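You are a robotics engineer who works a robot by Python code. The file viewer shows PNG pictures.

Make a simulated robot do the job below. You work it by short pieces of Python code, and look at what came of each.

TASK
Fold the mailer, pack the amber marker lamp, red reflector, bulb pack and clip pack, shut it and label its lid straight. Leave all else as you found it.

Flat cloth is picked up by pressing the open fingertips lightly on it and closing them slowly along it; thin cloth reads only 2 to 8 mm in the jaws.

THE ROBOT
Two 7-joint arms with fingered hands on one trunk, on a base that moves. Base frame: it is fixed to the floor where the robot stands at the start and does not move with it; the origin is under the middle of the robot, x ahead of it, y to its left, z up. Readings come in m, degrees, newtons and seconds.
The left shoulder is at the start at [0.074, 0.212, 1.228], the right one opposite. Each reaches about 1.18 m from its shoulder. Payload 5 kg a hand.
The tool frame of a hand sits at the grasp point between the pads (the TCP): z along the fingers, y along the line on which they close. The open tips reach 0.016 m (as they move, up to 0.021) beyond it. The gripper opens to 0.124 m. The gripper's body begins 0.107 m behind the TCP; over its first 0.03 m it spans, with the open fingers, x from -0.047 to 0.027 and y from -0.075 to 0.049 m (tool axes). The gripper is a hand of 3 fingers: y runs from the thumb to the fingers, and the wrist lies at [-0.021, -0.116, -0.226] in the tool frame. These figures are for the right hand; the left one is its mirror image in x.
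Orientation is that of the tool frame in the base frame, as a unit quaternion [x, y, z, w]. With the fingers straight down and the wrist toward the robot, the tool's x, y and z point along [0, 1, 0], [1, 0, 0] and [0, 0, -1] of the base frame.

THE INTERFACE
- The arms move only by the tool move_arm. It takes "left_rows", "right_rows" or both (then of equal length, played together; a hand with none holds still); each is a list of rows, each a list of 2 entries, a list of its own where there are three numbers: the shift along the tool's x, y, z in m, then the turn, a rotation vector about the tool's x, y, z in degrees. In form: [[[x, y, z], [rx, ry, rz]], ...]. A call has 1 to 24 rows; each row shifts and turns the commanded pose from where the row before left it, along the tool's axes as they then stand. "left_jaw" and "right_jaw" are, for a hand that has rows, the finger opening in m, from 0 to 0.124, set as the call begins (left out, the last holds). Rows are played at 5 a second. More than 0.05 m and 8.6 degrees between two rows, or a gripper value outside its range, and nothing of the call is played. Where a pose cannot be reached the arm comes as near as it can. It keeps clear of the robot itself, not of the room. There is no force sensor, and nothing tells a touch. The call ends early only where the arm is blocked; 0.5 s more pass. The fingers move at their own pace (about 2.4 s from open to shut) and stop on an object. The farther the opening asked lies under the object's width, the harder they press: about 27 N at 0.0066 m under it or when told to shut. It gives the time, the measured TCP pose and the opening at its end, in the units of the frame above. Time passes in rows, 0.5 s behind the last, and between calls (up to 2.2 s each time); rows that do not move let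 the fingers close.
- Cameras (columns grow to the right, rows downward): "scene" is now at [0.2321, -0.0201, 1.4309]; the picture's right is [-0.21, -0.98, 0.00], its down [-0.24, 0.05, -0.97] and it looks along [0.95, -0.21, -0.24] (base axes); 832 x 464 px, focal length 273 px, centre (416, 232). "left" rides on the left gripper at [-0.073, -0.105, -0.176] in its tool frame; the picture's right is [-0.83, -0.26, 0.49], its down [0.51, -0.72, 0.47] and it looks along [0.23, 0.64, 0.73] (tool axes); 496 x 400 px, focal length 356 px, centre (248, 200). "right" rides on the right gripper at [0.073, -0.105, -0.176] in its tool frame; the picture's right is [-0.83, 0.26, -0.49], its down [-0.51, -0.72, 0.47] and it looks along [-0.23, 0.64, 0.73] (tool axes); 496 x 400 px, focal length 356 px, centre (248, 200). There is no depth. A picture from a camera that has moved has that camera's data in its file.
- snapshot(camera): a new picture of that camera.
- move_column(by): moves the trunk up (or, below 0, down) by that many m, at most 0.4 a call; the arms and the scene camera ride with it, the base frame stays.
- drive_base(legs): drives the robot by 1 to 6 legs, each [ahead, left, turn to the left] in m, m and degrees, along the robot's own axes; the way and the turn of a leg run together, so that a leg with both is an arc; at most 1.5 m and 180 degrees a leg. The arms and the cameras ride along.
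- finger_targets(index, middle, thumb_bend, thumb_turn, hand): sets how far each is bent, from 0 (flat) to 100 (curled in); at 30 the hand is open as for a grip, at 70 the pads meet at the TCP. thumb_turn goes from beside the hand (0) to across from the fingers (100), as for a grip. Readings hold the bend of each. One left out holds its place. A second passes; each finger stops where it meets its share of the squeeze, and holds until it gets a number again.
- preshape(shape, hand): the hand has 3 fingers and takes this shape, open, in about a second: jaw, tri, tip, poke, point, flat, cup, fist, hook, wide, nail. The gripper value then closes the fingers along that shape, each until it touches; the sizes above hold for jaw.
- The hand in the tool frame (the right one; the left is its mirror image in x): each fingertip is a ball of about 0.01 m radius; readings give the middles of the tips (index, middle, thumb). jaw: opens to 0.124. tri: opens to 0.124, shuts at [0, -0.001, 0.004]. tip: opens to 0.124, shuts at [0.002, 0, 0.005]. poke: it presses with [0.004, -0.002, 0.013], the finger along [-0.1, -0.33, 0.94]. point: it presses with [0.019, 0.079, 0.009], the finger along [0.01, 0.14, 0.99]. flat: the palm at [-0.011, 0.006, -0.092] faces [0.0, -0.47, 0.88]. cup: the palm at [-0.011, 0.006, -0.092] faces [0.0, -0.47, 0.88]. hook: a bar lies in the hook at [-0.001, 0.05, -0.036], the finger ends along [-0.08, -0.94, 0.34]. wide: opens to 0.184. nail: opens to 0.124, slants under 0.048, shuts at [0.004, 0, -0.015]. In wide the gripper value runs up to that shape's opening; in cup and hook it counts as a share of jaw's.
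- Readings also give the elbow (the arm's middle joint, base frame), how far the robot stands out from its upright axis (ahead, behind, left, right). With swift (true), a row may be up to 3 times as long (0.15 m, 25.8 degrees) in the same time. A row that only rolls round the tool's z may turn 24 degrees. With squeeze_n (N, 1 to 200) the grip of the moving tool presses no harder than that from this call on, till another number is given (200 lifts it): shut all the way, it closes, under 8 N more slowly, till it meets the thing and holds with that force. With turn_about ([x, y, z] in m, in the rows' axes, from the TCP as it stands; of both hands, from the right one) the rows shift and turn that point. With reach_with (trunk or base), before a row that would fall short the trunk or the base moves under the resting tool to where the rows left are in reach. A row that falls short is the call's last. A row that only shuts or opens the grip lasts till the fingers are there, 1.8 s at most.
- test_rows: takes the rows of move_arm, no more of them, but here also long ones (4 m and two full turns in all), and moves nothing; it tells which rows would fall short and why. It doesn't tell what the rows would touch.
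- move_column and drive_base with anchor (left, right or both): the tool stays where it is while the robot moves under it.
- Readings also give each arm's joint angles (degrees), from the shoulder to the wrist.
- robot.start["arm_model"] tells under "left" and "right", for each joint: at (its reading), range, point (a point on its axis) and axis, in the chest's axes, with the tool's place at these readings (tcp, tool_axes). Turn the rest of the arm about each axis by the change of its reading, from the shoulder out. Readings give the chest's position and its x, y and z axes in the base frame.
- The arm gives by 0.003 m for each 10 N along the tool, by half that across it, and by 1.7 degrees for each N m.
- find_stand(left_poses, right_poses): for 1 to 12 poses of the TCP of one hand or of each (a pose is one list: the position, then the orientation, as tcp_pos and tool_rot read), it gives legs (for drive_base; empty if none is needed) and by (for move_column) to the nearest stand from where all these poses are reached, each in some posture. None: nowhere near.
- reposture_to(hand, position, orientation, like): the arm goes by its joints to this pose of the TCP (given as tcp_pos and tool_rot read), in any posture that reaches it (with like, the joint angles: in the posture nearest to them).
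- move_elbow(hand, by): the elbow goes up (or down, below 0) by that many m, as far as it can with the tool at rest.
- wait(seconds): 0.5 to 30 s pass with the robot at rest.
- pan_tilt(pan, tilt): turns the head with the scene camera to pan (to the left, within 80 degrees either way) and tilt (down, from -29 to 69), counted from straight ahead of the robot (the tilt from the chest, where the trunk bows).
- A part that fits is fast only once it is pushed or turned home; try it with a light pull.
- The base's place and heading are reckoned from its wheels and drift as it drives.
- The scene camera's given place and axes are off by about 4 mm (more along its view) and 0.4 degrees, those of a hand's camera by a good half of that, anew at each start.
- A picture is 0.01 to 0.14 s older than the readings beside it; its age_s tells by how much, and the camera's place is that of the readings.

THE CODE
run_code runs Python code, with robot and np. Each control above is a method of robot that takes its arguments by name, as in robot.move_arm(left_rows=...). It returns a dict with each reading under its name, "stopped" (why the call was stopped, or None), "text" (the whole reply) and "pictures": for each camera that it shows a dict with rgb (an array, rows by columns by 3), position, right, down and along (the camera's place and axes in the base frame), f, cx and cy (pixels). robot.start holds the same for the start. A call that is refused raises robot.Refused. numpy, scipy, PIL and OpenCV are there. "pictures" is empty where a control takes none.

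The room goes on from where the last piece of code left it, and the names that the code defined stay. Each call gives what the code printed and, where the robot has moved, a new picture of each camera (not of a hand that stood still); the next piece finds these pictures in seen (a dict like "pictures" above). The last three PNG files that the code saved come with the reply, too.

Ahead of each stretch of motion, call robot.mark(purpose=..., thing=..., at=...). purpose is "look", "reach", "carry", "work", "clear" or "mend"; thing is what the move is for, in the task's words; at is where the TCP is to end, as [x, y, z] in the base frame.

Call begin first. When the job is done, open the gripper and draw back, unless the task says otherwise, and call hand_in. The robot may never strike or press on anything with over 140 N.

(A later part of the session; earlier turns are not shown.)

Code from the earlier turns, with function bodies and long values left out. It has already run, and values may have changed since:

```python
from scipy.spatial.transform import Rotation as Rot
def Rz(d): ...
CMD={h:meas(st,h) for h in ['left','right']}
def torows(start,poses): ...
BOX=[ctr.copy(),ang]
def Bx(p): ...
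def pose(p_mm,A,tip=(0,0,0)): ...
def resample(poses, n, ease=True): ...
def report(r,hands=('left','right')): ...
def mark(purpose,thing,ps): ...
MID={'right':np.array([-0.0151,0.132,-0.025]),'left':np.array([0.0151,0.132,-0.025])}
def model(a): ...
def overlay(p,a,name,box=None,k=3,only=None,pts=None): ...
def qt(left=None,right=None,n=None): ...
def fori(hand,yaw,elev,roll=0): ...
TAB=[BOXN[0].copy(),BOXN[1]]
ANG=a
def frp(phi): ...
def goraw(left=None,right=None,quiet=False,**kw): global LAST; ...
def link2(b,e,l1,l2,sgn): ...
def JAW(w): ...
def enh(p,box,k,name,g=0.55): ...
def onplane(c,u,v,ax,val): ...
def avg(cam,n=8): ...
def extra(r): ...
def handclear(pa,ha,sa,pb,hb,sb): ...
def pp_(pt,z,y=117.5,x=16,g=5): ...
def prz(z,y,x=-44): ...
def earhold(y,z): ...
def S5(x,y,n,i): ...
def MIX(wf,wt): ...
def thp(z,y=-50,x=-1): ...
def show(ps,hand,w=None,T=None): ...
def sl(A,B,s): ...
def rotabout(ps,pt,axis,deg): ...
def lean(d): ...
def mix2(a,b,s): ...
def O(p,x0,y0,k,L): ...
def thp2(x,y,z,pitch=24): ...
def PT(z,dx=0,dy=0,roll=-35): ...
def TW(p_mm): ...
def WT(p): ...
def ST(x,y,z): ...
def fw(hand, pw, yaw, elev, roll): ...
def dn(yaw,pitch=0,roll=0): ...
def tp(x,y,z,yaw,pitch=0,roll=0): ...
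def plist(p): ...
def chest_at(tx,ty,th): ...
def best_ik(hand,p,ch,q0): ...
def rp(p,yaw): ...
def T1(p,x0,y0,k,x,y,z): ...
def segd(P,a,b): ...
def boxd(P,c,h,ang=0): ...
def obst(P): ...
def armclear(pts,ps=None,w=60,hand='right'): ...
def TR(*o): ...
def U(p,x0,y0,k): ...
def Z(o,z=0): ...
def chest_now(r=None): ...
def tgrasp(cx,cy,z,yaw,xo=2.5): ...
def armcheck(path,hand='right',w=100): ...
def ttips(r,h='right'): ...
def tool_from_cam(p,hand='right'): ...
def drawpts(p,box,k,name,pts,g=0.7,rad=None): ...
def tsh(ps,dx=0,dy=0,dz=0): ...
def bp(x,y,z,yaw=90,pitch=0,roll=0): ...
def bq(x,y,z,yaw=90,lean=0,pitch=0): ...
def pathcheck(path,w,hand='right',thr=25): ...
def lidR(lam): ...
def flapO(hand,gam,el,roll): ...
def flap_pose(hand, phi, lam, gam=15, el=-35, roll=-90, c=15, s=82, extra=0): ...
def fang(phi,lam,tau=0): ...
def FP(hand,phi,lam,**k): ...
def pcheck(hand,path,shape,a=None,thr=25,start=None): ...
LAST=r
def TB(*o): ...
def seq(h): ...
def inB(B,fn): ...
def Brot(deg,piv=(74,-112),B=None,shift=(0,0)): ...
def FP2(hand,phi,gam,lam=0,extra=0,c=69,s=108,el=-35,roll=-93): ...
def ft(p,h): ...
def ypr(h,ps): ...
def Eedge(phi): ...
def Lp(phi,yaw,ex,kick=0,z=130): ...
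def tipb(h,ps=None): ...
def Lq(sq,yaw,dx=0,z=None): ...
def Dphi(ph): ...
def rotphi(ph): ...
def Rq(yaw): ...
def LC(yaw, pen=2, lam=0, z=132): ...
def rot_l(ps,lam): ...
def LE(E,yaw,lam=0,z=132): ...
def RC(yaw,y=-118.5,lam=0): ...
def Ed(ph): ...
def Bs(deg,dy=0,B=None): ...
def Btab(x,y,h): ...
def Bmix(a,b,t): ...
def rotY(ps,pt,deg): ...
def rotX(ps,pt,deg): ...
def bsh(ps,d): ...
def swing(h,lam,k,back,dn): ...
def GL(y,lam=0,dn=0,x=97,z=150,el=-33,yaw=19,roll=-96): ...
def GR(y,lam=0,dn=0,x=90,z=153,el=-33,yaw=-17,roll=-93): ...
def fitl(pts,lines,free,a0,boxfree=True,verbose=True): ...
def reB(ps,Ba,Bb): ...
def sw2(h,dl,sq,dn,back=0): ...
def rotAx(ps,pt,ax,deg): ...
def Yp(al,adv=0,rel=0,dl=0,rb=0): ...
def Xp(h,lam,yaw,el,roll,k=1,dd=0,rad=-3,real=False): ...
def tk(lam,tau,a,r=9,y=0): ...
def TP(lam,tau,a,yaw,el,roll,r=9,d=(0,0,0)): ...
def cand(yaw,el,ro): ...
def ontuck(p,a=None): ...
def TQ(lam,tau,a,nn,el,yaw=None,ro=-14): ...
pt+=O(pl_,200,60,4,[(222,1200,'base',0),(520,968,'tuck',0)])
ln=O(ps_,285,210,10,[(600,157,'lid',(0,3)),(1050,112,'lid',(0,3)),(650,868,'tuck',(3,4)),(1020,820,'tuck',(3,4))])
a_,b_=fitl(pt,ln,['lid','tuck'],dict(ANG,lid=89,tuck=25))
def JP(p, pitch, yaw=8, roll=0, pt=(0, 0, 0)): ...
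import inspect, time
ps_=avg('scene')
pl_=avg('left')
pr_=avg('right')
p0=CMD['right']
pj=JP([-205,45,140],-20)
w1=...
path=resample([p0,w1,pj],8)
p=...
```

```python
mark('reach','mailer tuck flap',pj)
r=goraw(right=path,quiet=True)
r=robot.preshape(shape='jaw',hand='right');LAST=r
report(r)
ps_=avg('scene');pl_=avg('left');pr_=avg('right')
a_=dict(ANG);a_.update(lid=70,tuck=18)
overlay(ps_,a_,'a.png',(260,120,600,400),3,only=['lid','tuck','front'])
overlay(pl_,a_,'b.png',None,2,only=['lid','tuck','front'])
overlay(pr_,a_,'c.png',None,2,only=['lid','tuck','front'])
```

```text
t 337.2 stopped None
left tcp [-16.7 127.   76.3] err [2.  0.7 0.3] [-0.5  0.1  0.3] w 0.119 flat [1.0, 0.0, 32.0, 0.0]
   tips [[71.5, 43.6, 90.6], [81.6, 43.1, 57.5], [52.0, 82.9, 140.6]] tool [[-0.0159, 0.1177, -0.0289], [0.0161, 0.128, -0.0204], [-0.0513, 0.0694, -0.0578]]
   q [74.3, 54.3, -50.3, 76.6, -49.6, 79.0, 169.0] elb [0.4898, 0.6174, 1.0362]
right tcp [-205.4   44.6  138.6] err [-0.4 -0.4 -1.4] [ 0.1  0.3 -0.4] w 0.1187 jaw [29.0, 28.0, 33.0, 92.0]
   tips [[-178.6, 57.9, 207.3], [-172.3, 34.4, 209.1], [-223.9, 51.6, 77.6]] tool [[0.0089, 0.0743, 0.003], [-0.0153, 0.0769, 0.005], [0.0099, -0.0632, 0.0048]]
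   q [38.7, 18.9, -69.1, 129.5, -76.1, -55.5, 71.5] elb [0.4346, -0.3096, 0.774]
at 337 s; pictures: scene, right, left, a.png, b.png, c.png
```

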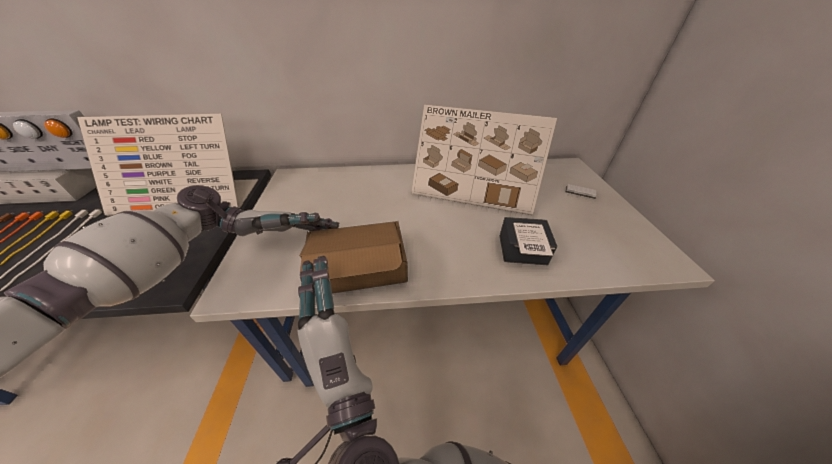

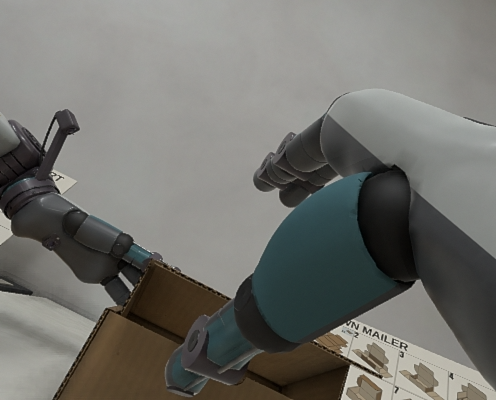

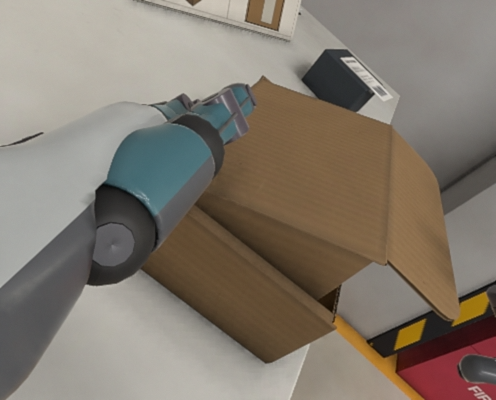

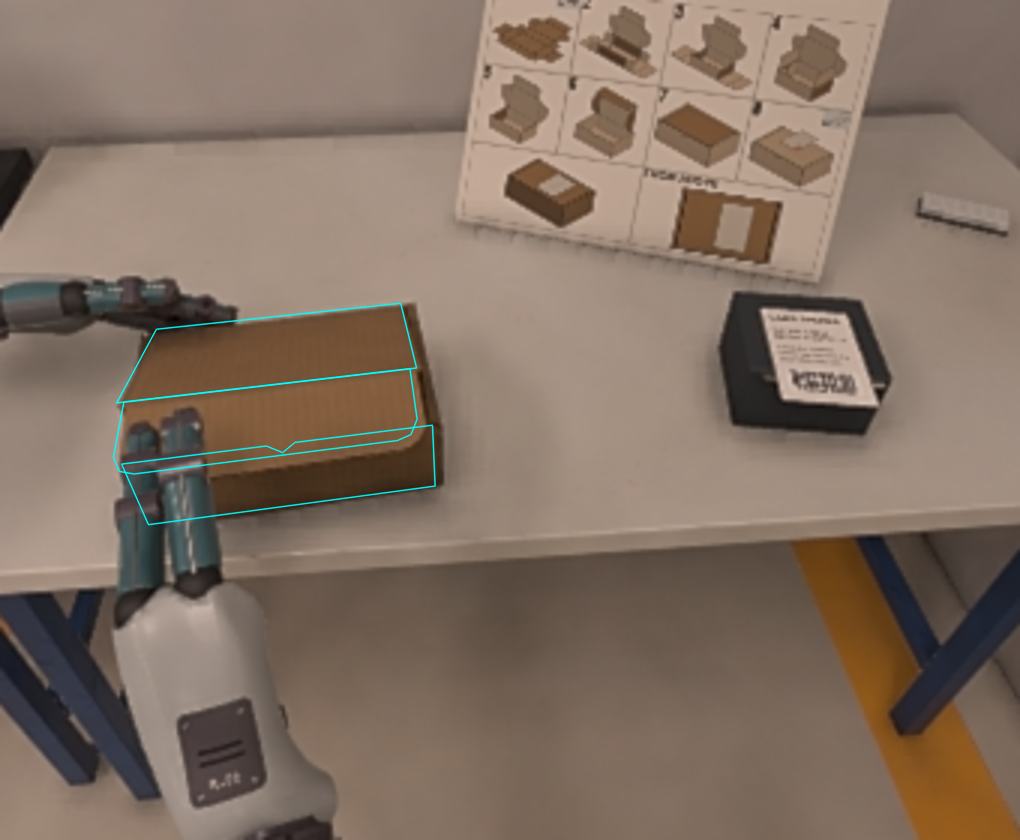

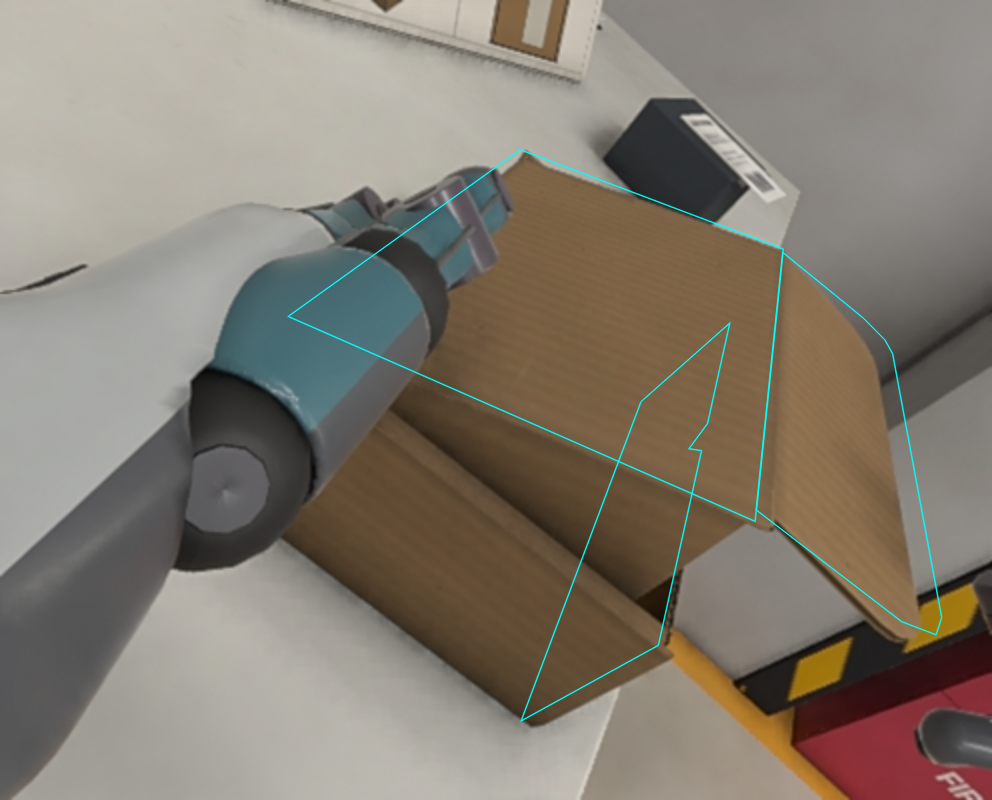

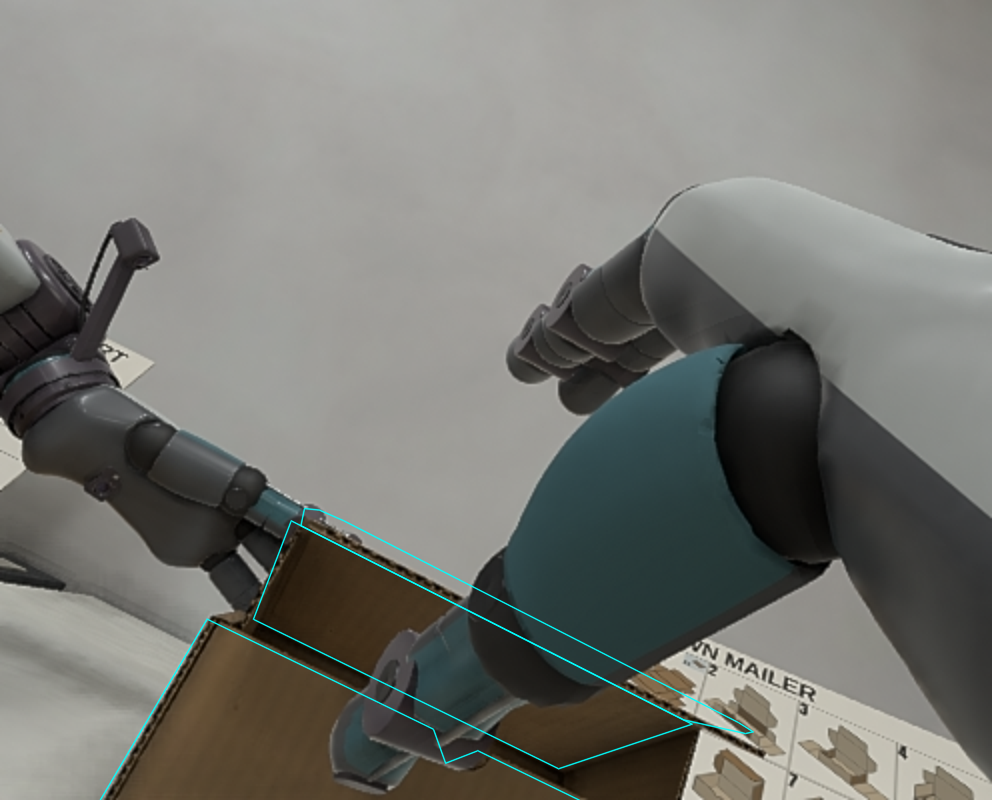

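```python
print(model(a_)['tuck'].round(1)); print(model(a_)['lid'].round(1)); print(model(a_)['front'].round(1))
pts=[(pl_,527/2,153/2,'lid',3),(pl_,783/2,250/2,'lid',2),(pl_,773/2,531/2,'lid',1),(pl_,668/2,657/2,'front',1),(pl_,533/2,727/2,'front',0),(pr_,211/2,619/2,'front',1),
 (ps_,260+442/3,120+484/3,'front',6),(ps_,260+440/3,120+425/3,'front',5)]
lines=[(pl_,917/2,610/2,'tuck',(3,4)),(pl_,881/2,390/2,'tuck',(3,4)),(pr_,400/2,567/2,'tuck',(3,4)),(pr_,700/2,720/2,'tuck',(3,4)),(ps_,260+300/3,120+463/3,'tuck',(3,4))]
a1,b1=fitl(pts,lines,['lid','tuck'],a_)
Bold=[BOX[0].copy(),BOX[1]]
BOX[0],BOX[1]=b1[0],b1[1]
overlay(ps_,a1,'a.png',(260,120,600,400),3,only=['lid','tuck','front'])
overlay(pl_,a1,'b.png',None,2,only=['lid','tuck','front'])
overlay(pr_,a1,'c.png',None,2,only=['lid','tuck','front'])
print(tk(a1['lid'],a1['tuck'],72)); report(LAST)
```

```text
[[ -64.   105.   130.3]
 [-117.9  104.   132.2]
 [-131.9   98.   132.7]
 [-135.9   88.   132.8]
 [-135.9  -88.   132.8]
 [-131.9  -98.   132.7]
 [-117.9 -104.   132.2]
 [ -64.  -105.   130.3]]
[[  77.   110.    79. ]
 [ -64.   110.   130.3]
 [ -64.  -110.   130.3]
 [  77.  -110.    79. ]]
[[ -77.  119.    0.]
 [ -77.  119.   78.]
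 [ -77.   11.   78.]
 [ -77.    0.   68.]
 [ -77.  -11.   78.]
 [ -77. -119.   78.]
 [ -77. -119.    0.]]
{'lid': 70.0, 'tuck': 24.6, 'dx': -3.7, 'dy': -1.2, 'rot': 1.1} res [-0.9 -0.3  0.4 -0.2 -0.4 -0.5  1.  -1.3  0.3 -0.6 -0.   0.5 -1.4  0.8 -1.5  0.1  1.3  0.7  0.9  0.9  0.2]
(array([-136.52688153,    0.        ,  135.12749327]), array([-135.69015463,  124.66088503]))
t 337.2 stopped None
left tcp [-10.5 128.5  76.3] err [2.  0.7 0.3] [-0.5  0.1  0.3] w 0.119 flat [1.0, 0.0, 32.0, 0.0]
   tips [[76.1, 43.3, 90.6], [86.1, 42.6, 57.5], [57.3, 83.0, 140.6]] tool [[-0.0159, 0.1177, -0.0289], [0.0161, 0.128, -0.0204], [-0.0513, 0.0694, -0.0578]]
   q [74.3, 54.3, -50.3, 76.6, -49.6, 79.0, 169.0] elb [0.4898, 0.6174, 1.0362]
right tcp [-200.8   49.8  138.6] err [-0.4 -0.4 -1.4] [ 0.1  0.3 -0.4] w 0.1187 jaw [29.0, 28.0, 33.0, 92.0]
   tips [[-173.8, 62.5, 207.3], [-168.0, 38.9, 209.1], [-219.1, 57.2, 77.6]] tool [[0.0089, 0.0743, 0.003], [-0.0153, 0.0769, 0.005], [0.0099, -0.0632, 0.0048]]
   q [38.7, 18.9, -69.1, 129.5, -76.1, -55.5, 71.5] elb [0.4346, -0.3096, 0.774]
at 337 s; pictures: a.png, b.png, c.png
```

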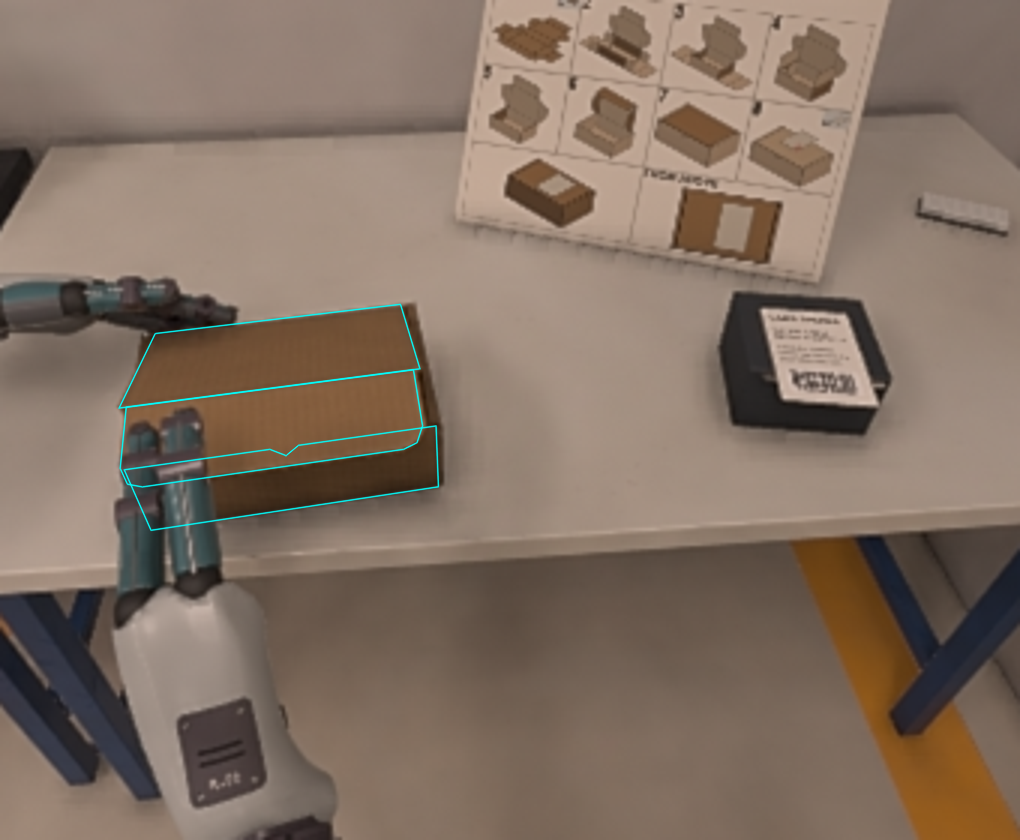

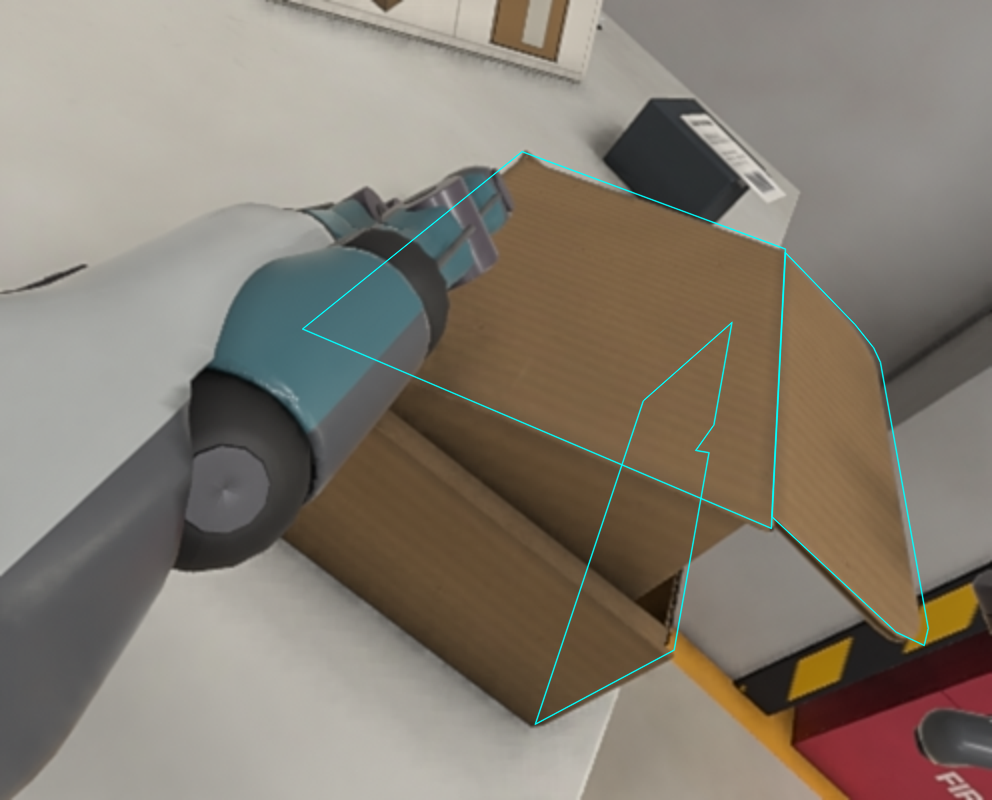

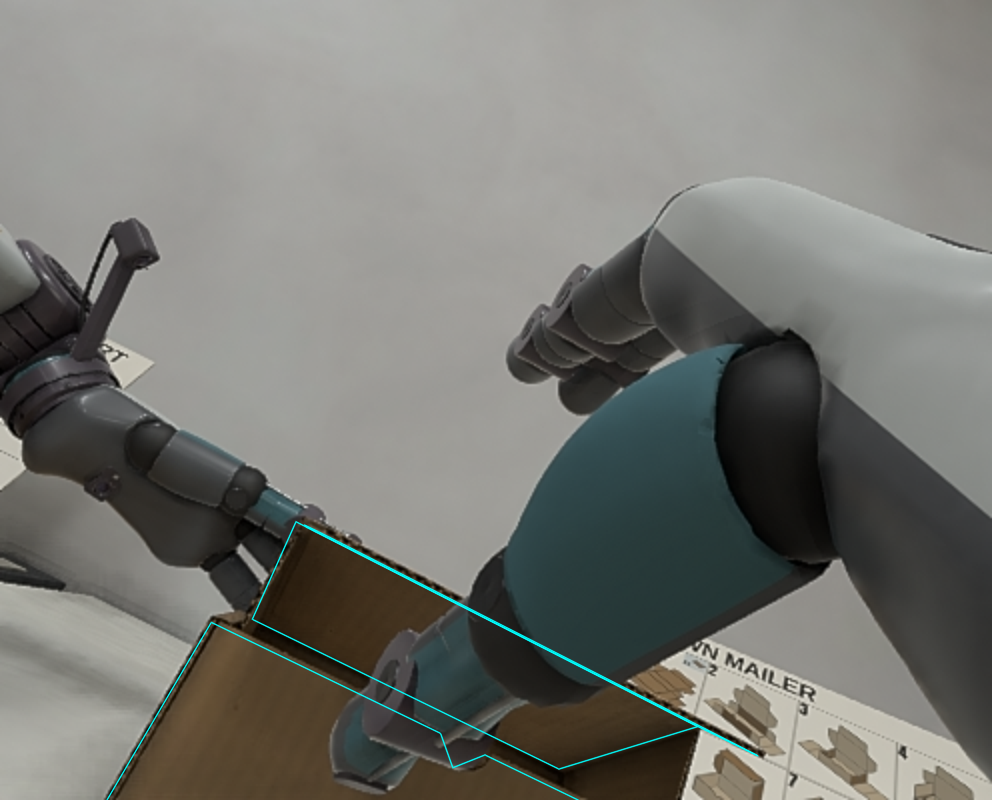

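```python
ANG.update(a1)
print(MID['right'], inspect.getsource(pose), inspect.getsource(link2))
def hand2d(w,wt=None):
    wt=w if wt is None else wt
    out=[]
    y=w/2+10;z=4.5
    for b,l1,l2,l3,a0,a1_ in (((40,-88),50,32,20,-30,11),((44,-92),57,33,20,-40,-10)):
        an=np.radians(np.interp(w,[0,184],[a0,a1_]));t=np.array([y,z]);D=t-l3*np.array([np.sin(an),np.cos(an)]);Pp=link2(np.array(b,float),D,l1,l2,1)
        out+=[(t,10),(D,11.5),(Pp,12)]
    an=np.radians(np.interp(wt,[0,184],[35,-40]));t=np.array([-wt/2-11,3.5]);D=t-27*np.array([np.sin(an),np.cos(an)])
    out+=[(t,10.5),(D,14)]
    return np.array([o[0] for o in out]),np.array([o[1] for o in out])
print(hand2d(0))
def sim(keys,N=60,steps_per_mm=60,seed=0,lam0=70,tau0=24.6,tr0=None,off=2.0,mu=(0.45,0.9),logn=12):
    # keys: (fx,fz,pitch,w): finger ball centre; returns history
    rg=np.random.default_rng(seed)
    kt=rg.uniform(3.5,6,N)*57.3;kl=kt*rg.uniform(0.9,1.3,N);yl=np.radians(rg.uniform(28,38,N));MU=rg.uniform(*mu,N);fr=rg.uniform(5,45,N);G=rg.uniform(25,45,N)
    o=rg.uniform(-off,off,(N,2))
    lam=np.full(N,np.radians(lam0));tau=np.full(N,np.radians(tau0));tr=tau.copy() if tr0 is None else np.radians(tr0)-yl
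    lr=np.radians(70)-(G*np.sin(np.radians(70))+fr)/kl;fs=fr.copy()
    K=np.array(keys,float);seg=np.maximum(np.linalg.norm(np.diff(K[:,:2],axis=0),axis=1),0.35*np.abs(np.diff(K[:,2])))+1;S=np.r_[0,np.cumsum(seg)]
    n=int(S[-1]*steps_per_mm);kc=3.;v=np.zeros((N,2));tmax=tau.copy();ft=np.zeros((N,10));Hp=None;log=[];cache={}
    M=np.array([[150**2*1.0+72**2,72**2],[72**2,72**2]])*kc*14;Mi=np.linalg.inv(M)
    kidx={int(s*steps_per_mm)-1:i for i,s in enumerate(S)}
    for it in range(n):
        s=it/steps_per_mm;fx,fz,pi,w=[np.interp(s,S,K[:,j]) for j in range(4)]
        wk=round(w*5)
        if wk not in cache: cache[wk]=hand2d(wk/5)
        hp,hr=cache[wk];pi=np.radians(pi);ey=np.array([-np.sin(pi),np.cos(pi)]);ez=np.array([np.cos(pi),np.sin(pi)])
        rel=hp-hp[0];H=np.array([fx,fz])+rel[:,:1]*ey+rel[:,1:]*ez
        H=H[None]+o[:,None]
        t=lam+tau;Cx=77-150*np.sin(lam);Cz=79+150*np.cos(lam);ux=-np.sin(t);uz=np.cos(t);Ez=Cz+70.5*uz
        wl=np.stack([np.full(N,-76.),np.full(N,76.5)],1)[:,None];w2=np.stack([np.full(N,-76.),np.minimum(Ez,76.5)],1)[:,None]
        P=np.concatenate([H,wl,w2],1);R=np.r_[hr,1.5,1.5]+1.5
        vP=np.zeros_like(P)
        if Hp is not None: vP[:,:8]=H-Hp
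        Hp=H
        a=np.clip((P[...,0]-Cx[:,None])*ux[:,None]+(P[...,1]-Cz[:,None])*uz[:,None],0,70.5)
        Qx=Cx[:,None]+a*ux[:,None];Qz=Cz[:,None]+a*uz[:,None];dx=Qx-P[...,0];dz=Qz-P[...,1];d=np.hypot(dx,dz)+1e-9;nx=dx/d;nz=dz/d
        Fn=kc*np.maximum(R-d,0)
        Qx=Qx-1.5*nx;Qz=Qz-1.5*nz
        J1x=-(Qz-79);J1z=(Qx-77);J2x=-(Qz-Cz[:,None]);J2z=(Qx-Cx[:,None])
        vx=J1x*v[:,:1]+J2x*v[:,1:]-vP[...,0];vz=J1z*v[:,:1]+J2z*v[:,1:]-vP[...,1]
        vt=-nz*vx+nx*vz
        dpi=pi-ppi if it else 0;ppi=pi
        vt[:,:8]-=dpi*hr
        mus=np.concatenate([np.repeat(MU[:,None],8,1),np.full((N,2),0.5)],1)
        ft=np.clip(ft-kc*vt,-mus*Fn,mus*Fn)
        Fx=Fn*nx-ft*nz;Fz=Fn*nz+ft*nx
        fs=np.clip(fs-8000*v[:,0],-fr,fr)
        tr=np.clip(tr,tau-yl,tau+yl);lr=np.clip(lr,lam-yl*1.2,lam+yl*1.2)
        T1=(J1x*Fx+J1z*Fz).sum(1)-kl*(lam-lr)+G*np.sin(lam)+fs-2e5*np.maximum(lam-np.pi/2,0);T2=(J2x*Fx+J2z*Fz).sum(1)-kt*(tau-tr)
        v=v*0.93+np.stack([T1,T2],1)@Mi.T
        lam=lam+v[:,0];tau=tau+v[:,1];tmax=np.maximum(tmax,tau)
        if it in kidx:
            log.append(dict(key=K[kidx[it]],lam=np.degrees(lam),tau=np.degrees(tau),ex=Cx+72*ux,ez=Cz+72*uz,a=a[:,0].copy(),tmax=np.degrees(tmax),F=np.hypot(Fx[:,:8].sum(1),Fz[:,:8].sum(1)),MU=MU,wall=(np.hypot(H[...,0]+76,H[...,1]-np.minimum(H[...,1],76.5))-hr-1.5).min(1)))
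    return log
def show(log):
    for L in log:
        f=lambda x:'%4.0f/%4.0f/%4.0f'%tuple(np.percentile(x,[5,50,95]))
        print(L['key'],'lam',f(L['lam']),'tau',f(L['tau']),'ex',f(L['ex']),'ez',f(L['ez']),'a',f(L['a']),'F %.1f'%np.median(L['F']),'wall %.1f'%np.median(L['wall']))
    L=log[-1];print('inside',np.mean((L['ex']>-75)&(L['ez']<77)),'tmax',np.percentile(L['tmax'],[5,50,95]).round(0))
t0=time.time()
show(sim([(-150,136,-12,0),(-138,135,-12,0),(-120,130,-12,0),(-100,125,-15,0),(-85,120,-22,0),(-79,112,-32,0),(-78,100,-38,0),(-78,90,-38,0),(-100,90,-38,0)]))
print(time.time()-t0)
```

```text
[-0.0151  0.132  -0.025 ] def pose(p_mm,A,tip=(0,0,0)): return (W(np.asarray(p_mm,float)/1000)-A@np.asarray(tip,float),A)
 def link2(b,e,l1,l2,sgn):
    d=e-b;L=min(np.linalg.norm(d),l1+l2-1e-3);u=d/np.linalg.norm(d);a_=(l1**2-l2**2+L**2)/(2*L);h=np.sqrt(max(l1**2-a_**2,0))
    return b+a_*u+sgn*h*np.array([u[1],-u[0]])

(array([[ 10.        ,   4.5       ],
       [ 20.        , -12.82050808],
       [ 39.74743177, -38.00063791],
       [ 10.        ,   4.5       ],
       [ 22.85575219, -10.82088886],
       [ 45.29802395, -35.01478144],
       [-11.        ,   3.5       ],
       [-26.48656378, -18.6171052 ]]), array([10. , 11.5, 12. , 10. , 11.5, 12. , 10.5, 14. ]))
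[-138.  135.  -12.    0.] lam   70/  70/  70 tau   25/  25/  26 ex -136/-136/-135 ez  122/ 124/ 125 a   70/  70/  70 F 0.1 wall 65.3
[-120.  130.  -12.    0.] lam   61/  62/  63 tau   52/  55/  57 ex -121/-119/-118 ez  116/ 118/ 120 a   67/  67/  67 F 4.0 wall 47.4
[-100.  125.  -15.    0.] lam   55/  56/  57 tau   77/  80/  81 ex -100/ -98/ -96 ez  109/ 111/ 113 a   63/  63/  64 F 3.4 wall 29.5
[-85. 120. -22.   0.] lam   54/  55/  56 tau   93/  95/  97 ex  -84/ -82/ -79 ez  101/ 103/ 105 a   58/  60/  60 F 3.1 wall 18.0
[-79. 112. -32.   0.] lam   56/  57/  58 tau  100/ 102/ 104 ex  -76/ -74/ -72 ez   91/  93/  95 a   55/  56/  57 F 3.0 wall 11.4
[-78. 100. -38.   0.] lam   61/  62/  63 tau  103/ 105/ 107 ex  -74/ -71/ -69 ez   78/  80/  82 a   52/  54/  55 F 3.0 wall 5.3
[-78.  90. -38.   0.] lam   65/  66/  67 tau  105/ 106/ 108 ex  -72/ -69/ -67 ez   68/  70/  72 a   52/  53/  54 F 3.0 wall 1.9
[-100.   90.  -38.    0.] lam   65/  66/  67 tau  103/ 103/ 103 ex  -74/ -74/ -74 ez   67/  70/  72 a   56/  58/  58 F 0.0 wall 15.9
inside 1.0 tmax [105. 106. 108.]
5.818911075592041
at 337 s; pictures: none, as the robot has not moved
```

```python
k1=[(-150,136,-12,0),(-138,135,-12,0),(-120,131,-12,0),(-100,127,-15,0)]
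for k2 in ([(-86,124,-24,0),(-78,117,-34,0),(-76,103,-38,0),(-76,90,-38,0),(-100,90,-38,0)],
           [(-94,132,-16,6),(-86,132,-22,12),(-78,120,-32,12),(-76,103,-36,12),(-76,91,-36,12),(-100,91,-36,12)]):
    show(sim(k1+k2,off=3,mu=(0.35,1.0),N=100));print()
FB=(0,0.010,0.0045)
def JF(x,z,pitch,y=47,yaw=3): return JP([x,y,z],pitch,yaw=yaw,pt=FB)
print(ypr('right',CMD['right']), Bx(CMD['right'][0]+CMD['right'][1]@np.array(FB))*1000)
pth=[JF(-165,138,-13)]+[JF(*k[:3]) for k in k1[1:]]+[JF(-86,124,-24),JF(-78,117,-34),JF(-76,103,-38),JF(-76,90,-38)]
print(robot.test_rows(right_rows=torows(CMD['right'],pth))['text'])
print(armcheck(pth,'right',0))
```

```text
[-138.  135.  -12.    0.] lam   67/  70/  70 tau   25/  26/  35 ex -136/-136/-131 ez  122/ 124/ 126 a   70/  70/  70 F 0.2 wall 65.1
[-120.  131.  -12.    0.] lam   59/  61/  63 tau   51/  56/  62 ex -122/-119/-113 ez  117/ 119/ 121 a   66/  67/  70 F 4.0 wall 47.7
[-100.  127.  -15.    0.] lam   54/  56/  57 tau   76/  80/  83 ex -101/ -97/ -94 ez  111/ 113/ 116 a   63/  64/  69 F 3.4 wall 30.7
[-86. 124. -24.   0.] lam   52/  54/  55 tau   90/  93/  96 ex  -87/ -83/ -80 ez  104/ 107/ 111 a   57/  60/  66 F 3.2 wall 22.2
[-78. 117. -34.   0.] lam   53/  55/  57 tau  100/ 103/ 105 ex  -77/ -73/ -70 ez   94/  98/ 102 a   53/  56/  62 F 3.0 wall 15.3
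[-76. 103. -38.   0.] lam   58/  60/  62 tau  104/ 107/ 110 ex  -73/ -69/ -65 ez   79/  83/  87 a   51/  54/  60 F 3.0 wall 5.0
[-76.  90. -38.   0.] lam   64/  66/  67 tau  106/ 109/ 111 ex  -70/ -66/ -63 ez   66/  70/  74 a   50/  53/  59 F 3.1 wall 0.4
[-100.   90.  -38.    0.] lam   64/  66/  67 tau  103/ 103/ 103 ex  -74/ -74/ -74 ez   66/  70/  74 a   54/  57/  64 F 0.0 wall 15.7
inside 1.0 tmax [106. 109. 111.]

[-138.  135.  -12.    0.] lam   67/  70/  70 tau   25/  26/  35 ex -136/-136/-131 ez  122/ 124/ 126 a   70/  70/  70 F 0.2 wall 65.1
[-120.  131.  -12.    0.] lam   59/  61/  63 tau   51/  56/  62 ex -122/-119/-113 ez  117/ 119/ 121 a   66/  67/  70 F 4.0 wall 47.7
[-100.  127.  -15.    0.] lam   54/  56/  57 tau   76/  80/  83 ex -101/ -97/ -94 ez  111/ 113/ 116 a   63/  64/  69 F 3.4 wall 30.7
[-94. 132. -16.   6.] lam   51/  54/  56 tau   78/  82/  87 ex  -99/ -94/ -88 ez  112/ 116/ 120 a   57/  58/  69 F 3.4 wall 27.5
[-86. 132. -22.  12.] lam   49/  54/  56 tau   84/  89/  94 ex  -93/ -87/ -80 ez  106/ 112/ 119 a   50/  55/  67 F 3.4 wall 22.0
[-78. 120. -32.  12.] lam   52/  56/  59 tau   97/ 101/ 104 ex  -81/ -76/ -70 ez   90/  96/ 105 a   45/  51/  63 F 3.2 wall 13.6
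[-76. 103. -36.  12.] lam   58/  63/  65 tau  104/ 107/ 110 ex  -73/ -69/ -65 ez   72/  77/  87 a   43/  49/  61 F 3.3 wall 7.8
[-76.  91. -36.  12.] lam   63/  67/  69 tau  105/ 109/ 112 ex  -71/ -66/ -63 ez   60/  65/  75 a   42/  48/  60 F 3.3 wall 2.7
[-100.   91.  -36.   12.] lam   65/  67/  70 tau  102/ 103/ 103 ex  -74/ -74/ -74 ez   60/  65/  75 a   45/  52/  64 F 0.0 wall 16.1
inside 0.97 tmax [105. 109. 112.]

[ 6.9 41.9  0. ] [-192.79710673   51.08535755  147.85783556]
every row is in reach
right fingertips at the last pose, as now bent (base frame): [[0.878, 0.273, 0.96], [0.889, 0.251, 0.961], [0.799, 0.247, 0.851]]
(8, [48.0, 12.0, -63.0, 120.0, -49.0, -63.0, 60.0], [-407.0, -565.0, -33.0], {})
at 337 s; pictures: scene
```

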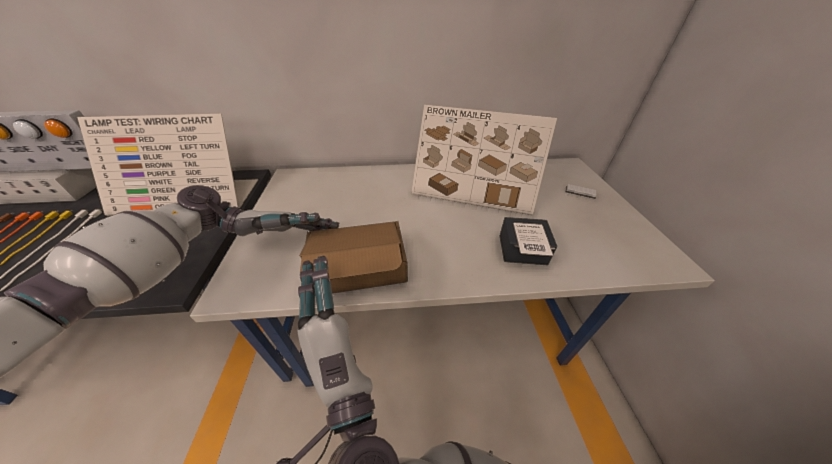

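```python
def JF(x,z,pitch,y=47,yaw=2): return JP([x,y,z],pitch,yaw=yaw,pt=FB)
appr=resample([CMD['right'],JF(-149,137,-12)],13,False)
push=resample([JF(-149,137,-12),JF(-138,136,-12),JF(-120,132,-12),JF(-100,128,-15),JF(-92,126,-19)],9,False)
mark('reach','mailer tuck flap',appr[-1])
mark('work','mailer tuck flap',push[-1])
r=goraw(right=appr+push,right_jaw=0.0,squeeze_n=12)
ps_=avg('scene');pl_=avg('left');pr_=avg('right')
a_=dict(ANG);a_.update(lid=55,tuck=86)
overlay(ps_,a_,'a.png',(260,120,600,400),3,only=['lid','tuck','front'])
overlay(pl_,a_,'b.png',None,2,only=['lid','tuck','front'])
overlay(pr_,a_,'c.png',None,2,only=['lid','tuck','front'])
```

```text
t 342.1 stopped None
left tcp [-11.1 128.5  75.9] err [ 1.4  0.7 -0.1] [-0.2 -0.  -0.2] w 0.0 flat [0.0, 0.0, 32.0, 0.0]
   tips [[77.1, 43.1, 89.4], [89.5, 41.6, 58.0], [57.1, 82.7, 139.4]] tool [[-0.0158, 0.1187, -0.0301], [0.0151, 0.1311, -0.0239], [-0.0513, 0.0694, -0.0578]]
   q [74.4, 54.2, -50.5, 76.5, -49.8, 79.2, 169.2] elb [0.4889, 0.6204, 1.0369]
right tcp [-99.7  46.9 118. ] err [-0.2  0.1  0. ] [-0.  -0.  -0.1] w 0.0506 jaw [33.0, 65.0, 61.0, 100.0]
   tips [[-73.5, 55.9, 177.3], [-88.5, 32.0, 132.4], [-104.8, 48.2, 92.2]] tool [[0.008, 0.0647, 0.0058], [-0.0153, 0.017, 0.0054], [0.0016, -0.0261, 0.0036]]
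   q [43.9, 13.5, -64.4, 116.8, -76.8, -54.9, 77.3] elb [0.4766, -0.264, 0.7813]
at 344 s; pictures: scene, right, left, a.png, b.png, c.png
```

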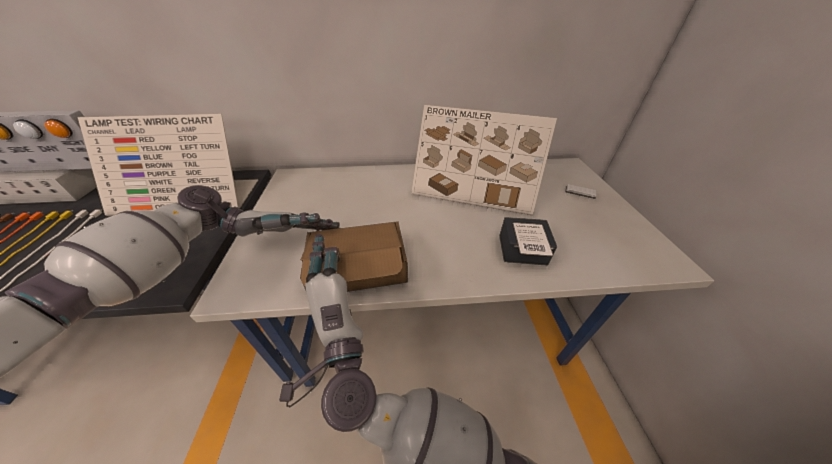

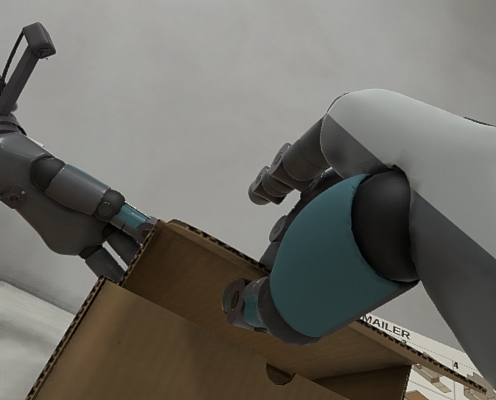

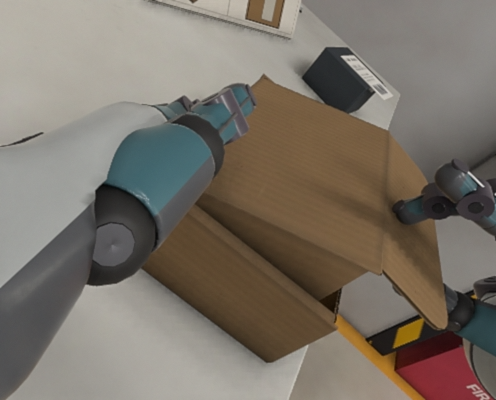

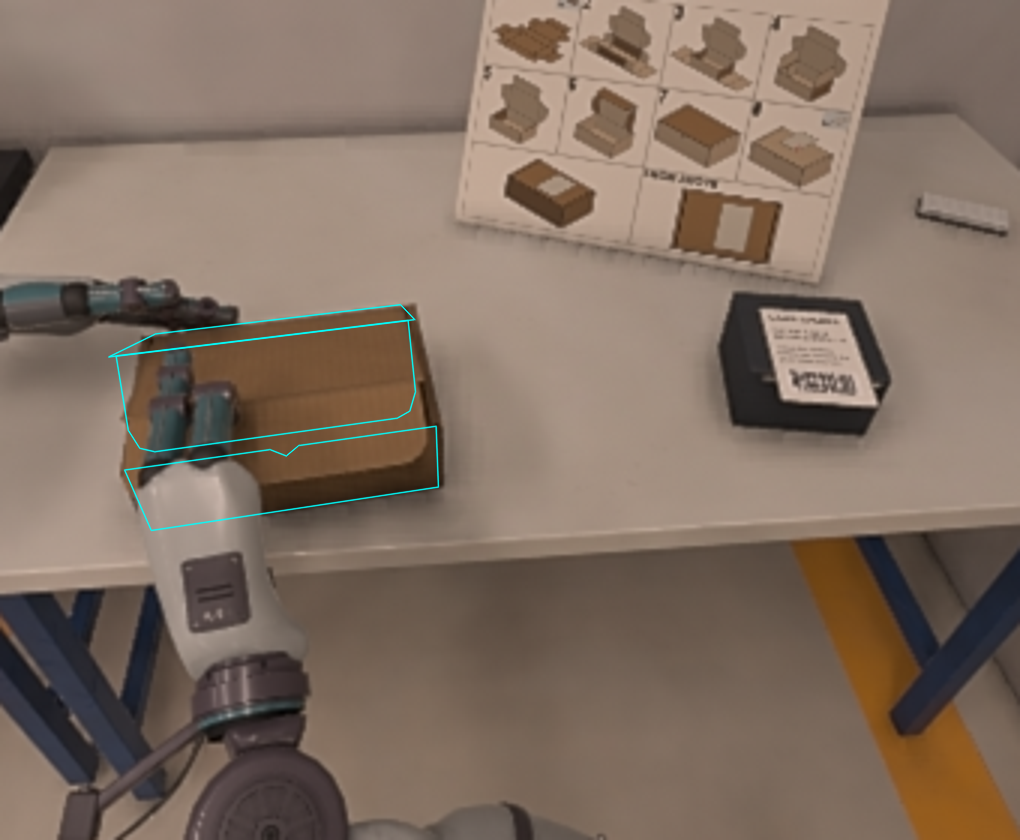

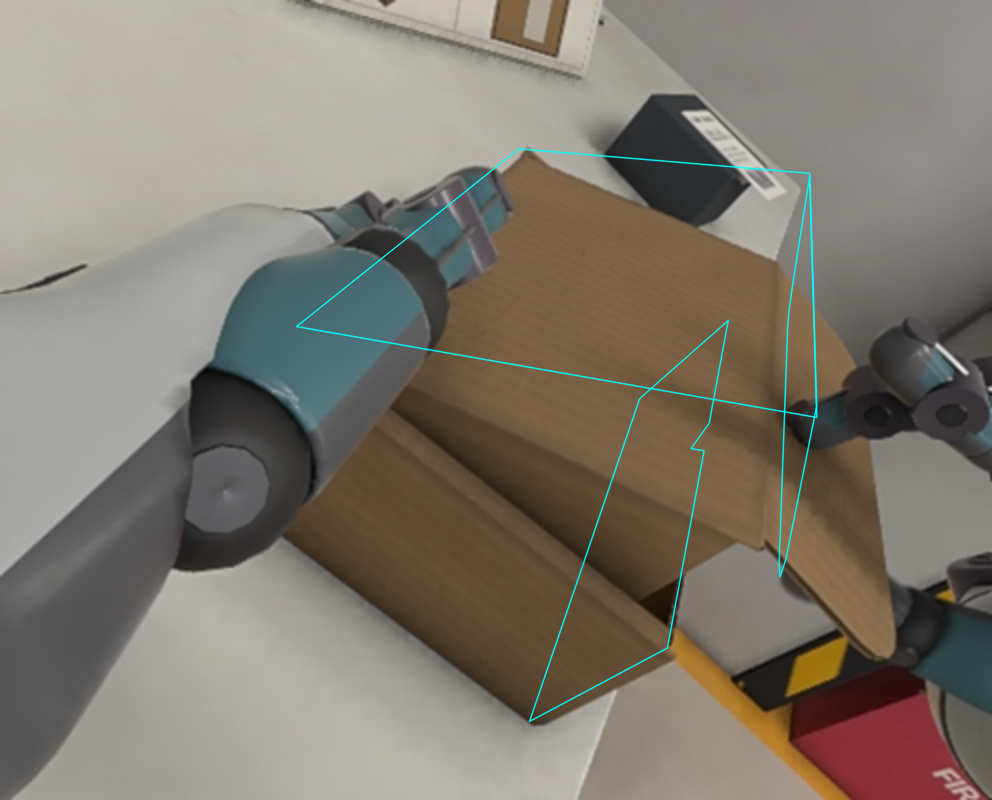

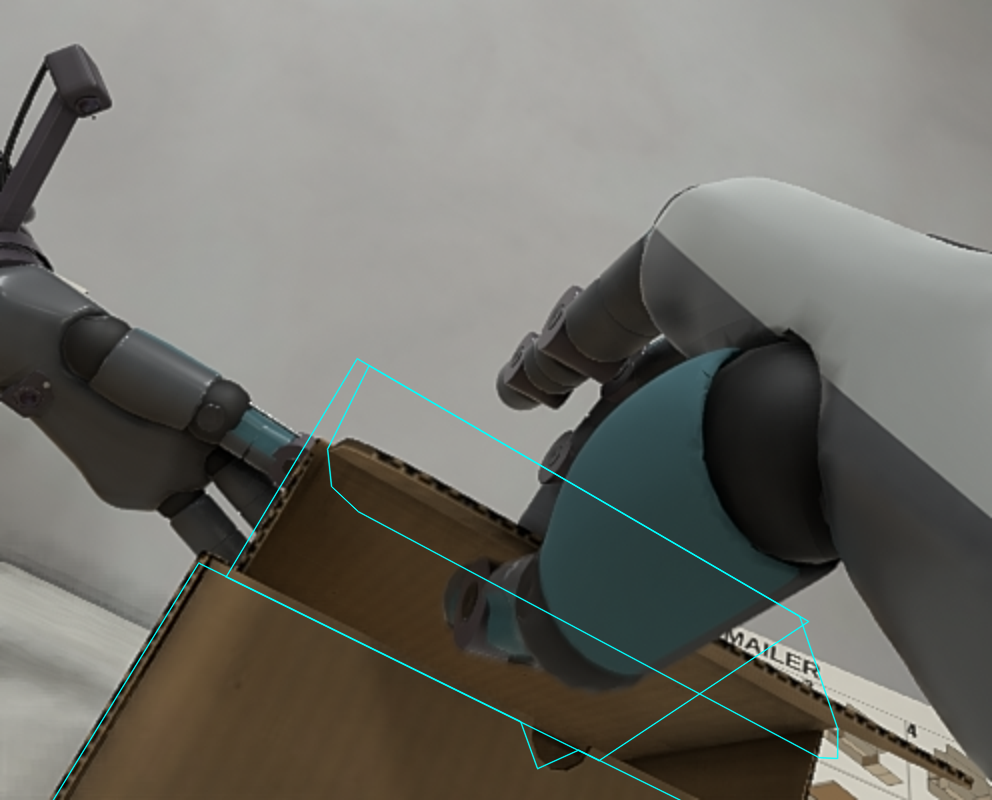

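```python
s=robot.snapshot(camera='right')
print({k:v for k,v in s.items() if k not in('pictures','text')})
print(s['text'])
print(r['text'])
```

```text
{'stopped': None, 'taken': ''}
taken
time_s: 342.1
left_tcp_pos: [0.8855, 0.3478, 0.8944]
left_tool_rot: [0.753, 0.408, -0.484, 0.182]
left_width: 0.0
left_shape: flat
left_bend: [0.0, 0.0, 32.0, 0.0]
left_fingertips: [[-0.0158, 0.1187, -0.0301], [0.0151, 0.1311, -0.0239], [-0.0513, 0.0694, -0.0578]]
left_joint angles: [74.4, 54.2, -50.5, 76.5, -49.8, 79.2, 169.2]
left_elbow: [0.4889, 0.6204, 1.0369]
right_tcp_pos: [0.8225, 0.2451, 0.9365]
right_tool_rot: [0.479, 0.658, 0.469, 0.343]
right_width: 0.0506
right_shape: jaw
right_bend: [33.0, 65.0, 61.0, 100.0]
right_fingertips: [[0.008, 0.0647, 0.0058], [-0.0153, 0.017, 0.0054], [0.0016, -0.0261, 0.0036]]
right_joint angles: [43.9, 13.5, -64.4, 116.8, -76.8, -54.9, 77.3]
right_elbow: [0.4766, -0.264, 0.7813]
right joints allow a turn about the tool's z of: [150.0, -280.0]
trunk travel left (down, up): [-0.423, 0.14]
robot x, y, heading: [0.2342, 0.003, 5.1]
stands out: [0.808, 0.262, 0.673, 0.376]
chest position: [0.2886, 0.0121, 1.2384]
chest axes: [[0.8794, 0.0789, -0.4694], [-0.0894, 0.996, 0.0001], [0.4676, 0.0419, 0.883]]
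head pan, tilt: [0.1, 42.1]
at 344 s; pictures: none, as the robot has not moved
```

```python
back=resample([CMD['right'],JF(-120,132,-13),JF(-153,137,-12)],5)
mark('mend','mailer tuck flap',back[-1])
r=goraw(right=back,right_jaw=0.036,squeeze_n=200)
r=goraw(right=[CMD['right']],right_jaw=0.0)
ps_=avg('scene');pl_=avg('left');pr_=avg('right')
overlay(pl_,ANG,'b.png',None,2,only=['lid','tuck','front'])
overlay(pr_,ANG,'c.png',None,2,only=['lid','tuck','front'])
```

```text
t 345.1 stopped None
left tcp [-11.1 128.6  76.1] err [1.4 0.8 0.1] [-0.2 -0.  -0.2] w 0.0 flat [0.0, 0.0, 32.0, 0.0]
   tips [[77.1, 43.2, 89.6], [89.5, 41.7, 58.2], [57.2, 82.8, 139.6]] tool [[-0.0158, 0.1187, -0.0301], [0.0151, 0.1311, -0.0239], [-0.0513, 0.0694, -0.0578]]
   q [74.5, 54.2, -50.4, 76.6, -49.8, 79.2, 169.4] elb [0.488, 0.6158, 1.0345]
right tcp [-159.7   46.9  129.7] err [-0.2  0.1  1.6] [-0.2  0.  -0.2] w 0.04 jaw [38.0, 67.0, 76.0, 100.0]
   tips [[-140.7, 55.1, 181.2], [-152.9, 32.4, 143.9], [-161.2, 47.9, 124.7]] tool [[0.0073, 0.0544, 0.0083], [-0.0148, 0.0151, 0.0033], [0.001, -0.0052, -0.0004]]
   q [40.9, 16.5, -68.8, 119.9, -89.8, -57.3, 83.6] elb [0.4508, -0.2881, 0.7759]
t 345.8 stopped None
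left tcp [-11.1 128.6  75.9] err [ 1.4  0.8 -0.1] [-0.2 -0.  -0.2] w 0.0 flat [0.0, 0.0, 32.0, 0.0]
   tips [[77.1, 43.2, 89.4], [89.5, 41.7, 58.0], [57.2, 82.8, 139.4]] tool [[-0.0158, 0.1187, -0.0301], [0.0151, 0.1311, -0.0239], [-0.0513, 0.0694, -0.0578]]
   q [74.5, 54.2, -50.4, 76.6, -49.7, 79.2, 169.3] elb [0.488, 0.6158, 1.0345]
right tcp [-159.4   47.   129.5] err [0.1 0.3 1.4] [-0.2  0.3 -0.4] w 0.0382 jaw [44.0, 67.0, 76.0, 100.0]
   tips [[-141.7, 55.8, 170.8], [-151.5, 31.0, 144.7], [-159.8, 48.0, 126.7]] tool [[0.0078, 0.0441, 0.0092], [-0.0164, 0.0163, 0.004], [0.001, -0.0028, 0.0002]]
   q [40.9, 16.5, -68.8, 119.9, -89.9, -57.2, 83.5] elb [0.4508, -0.2881, 0.7759]
at 346 s; pictures: scene, right, b.png, c.png
```

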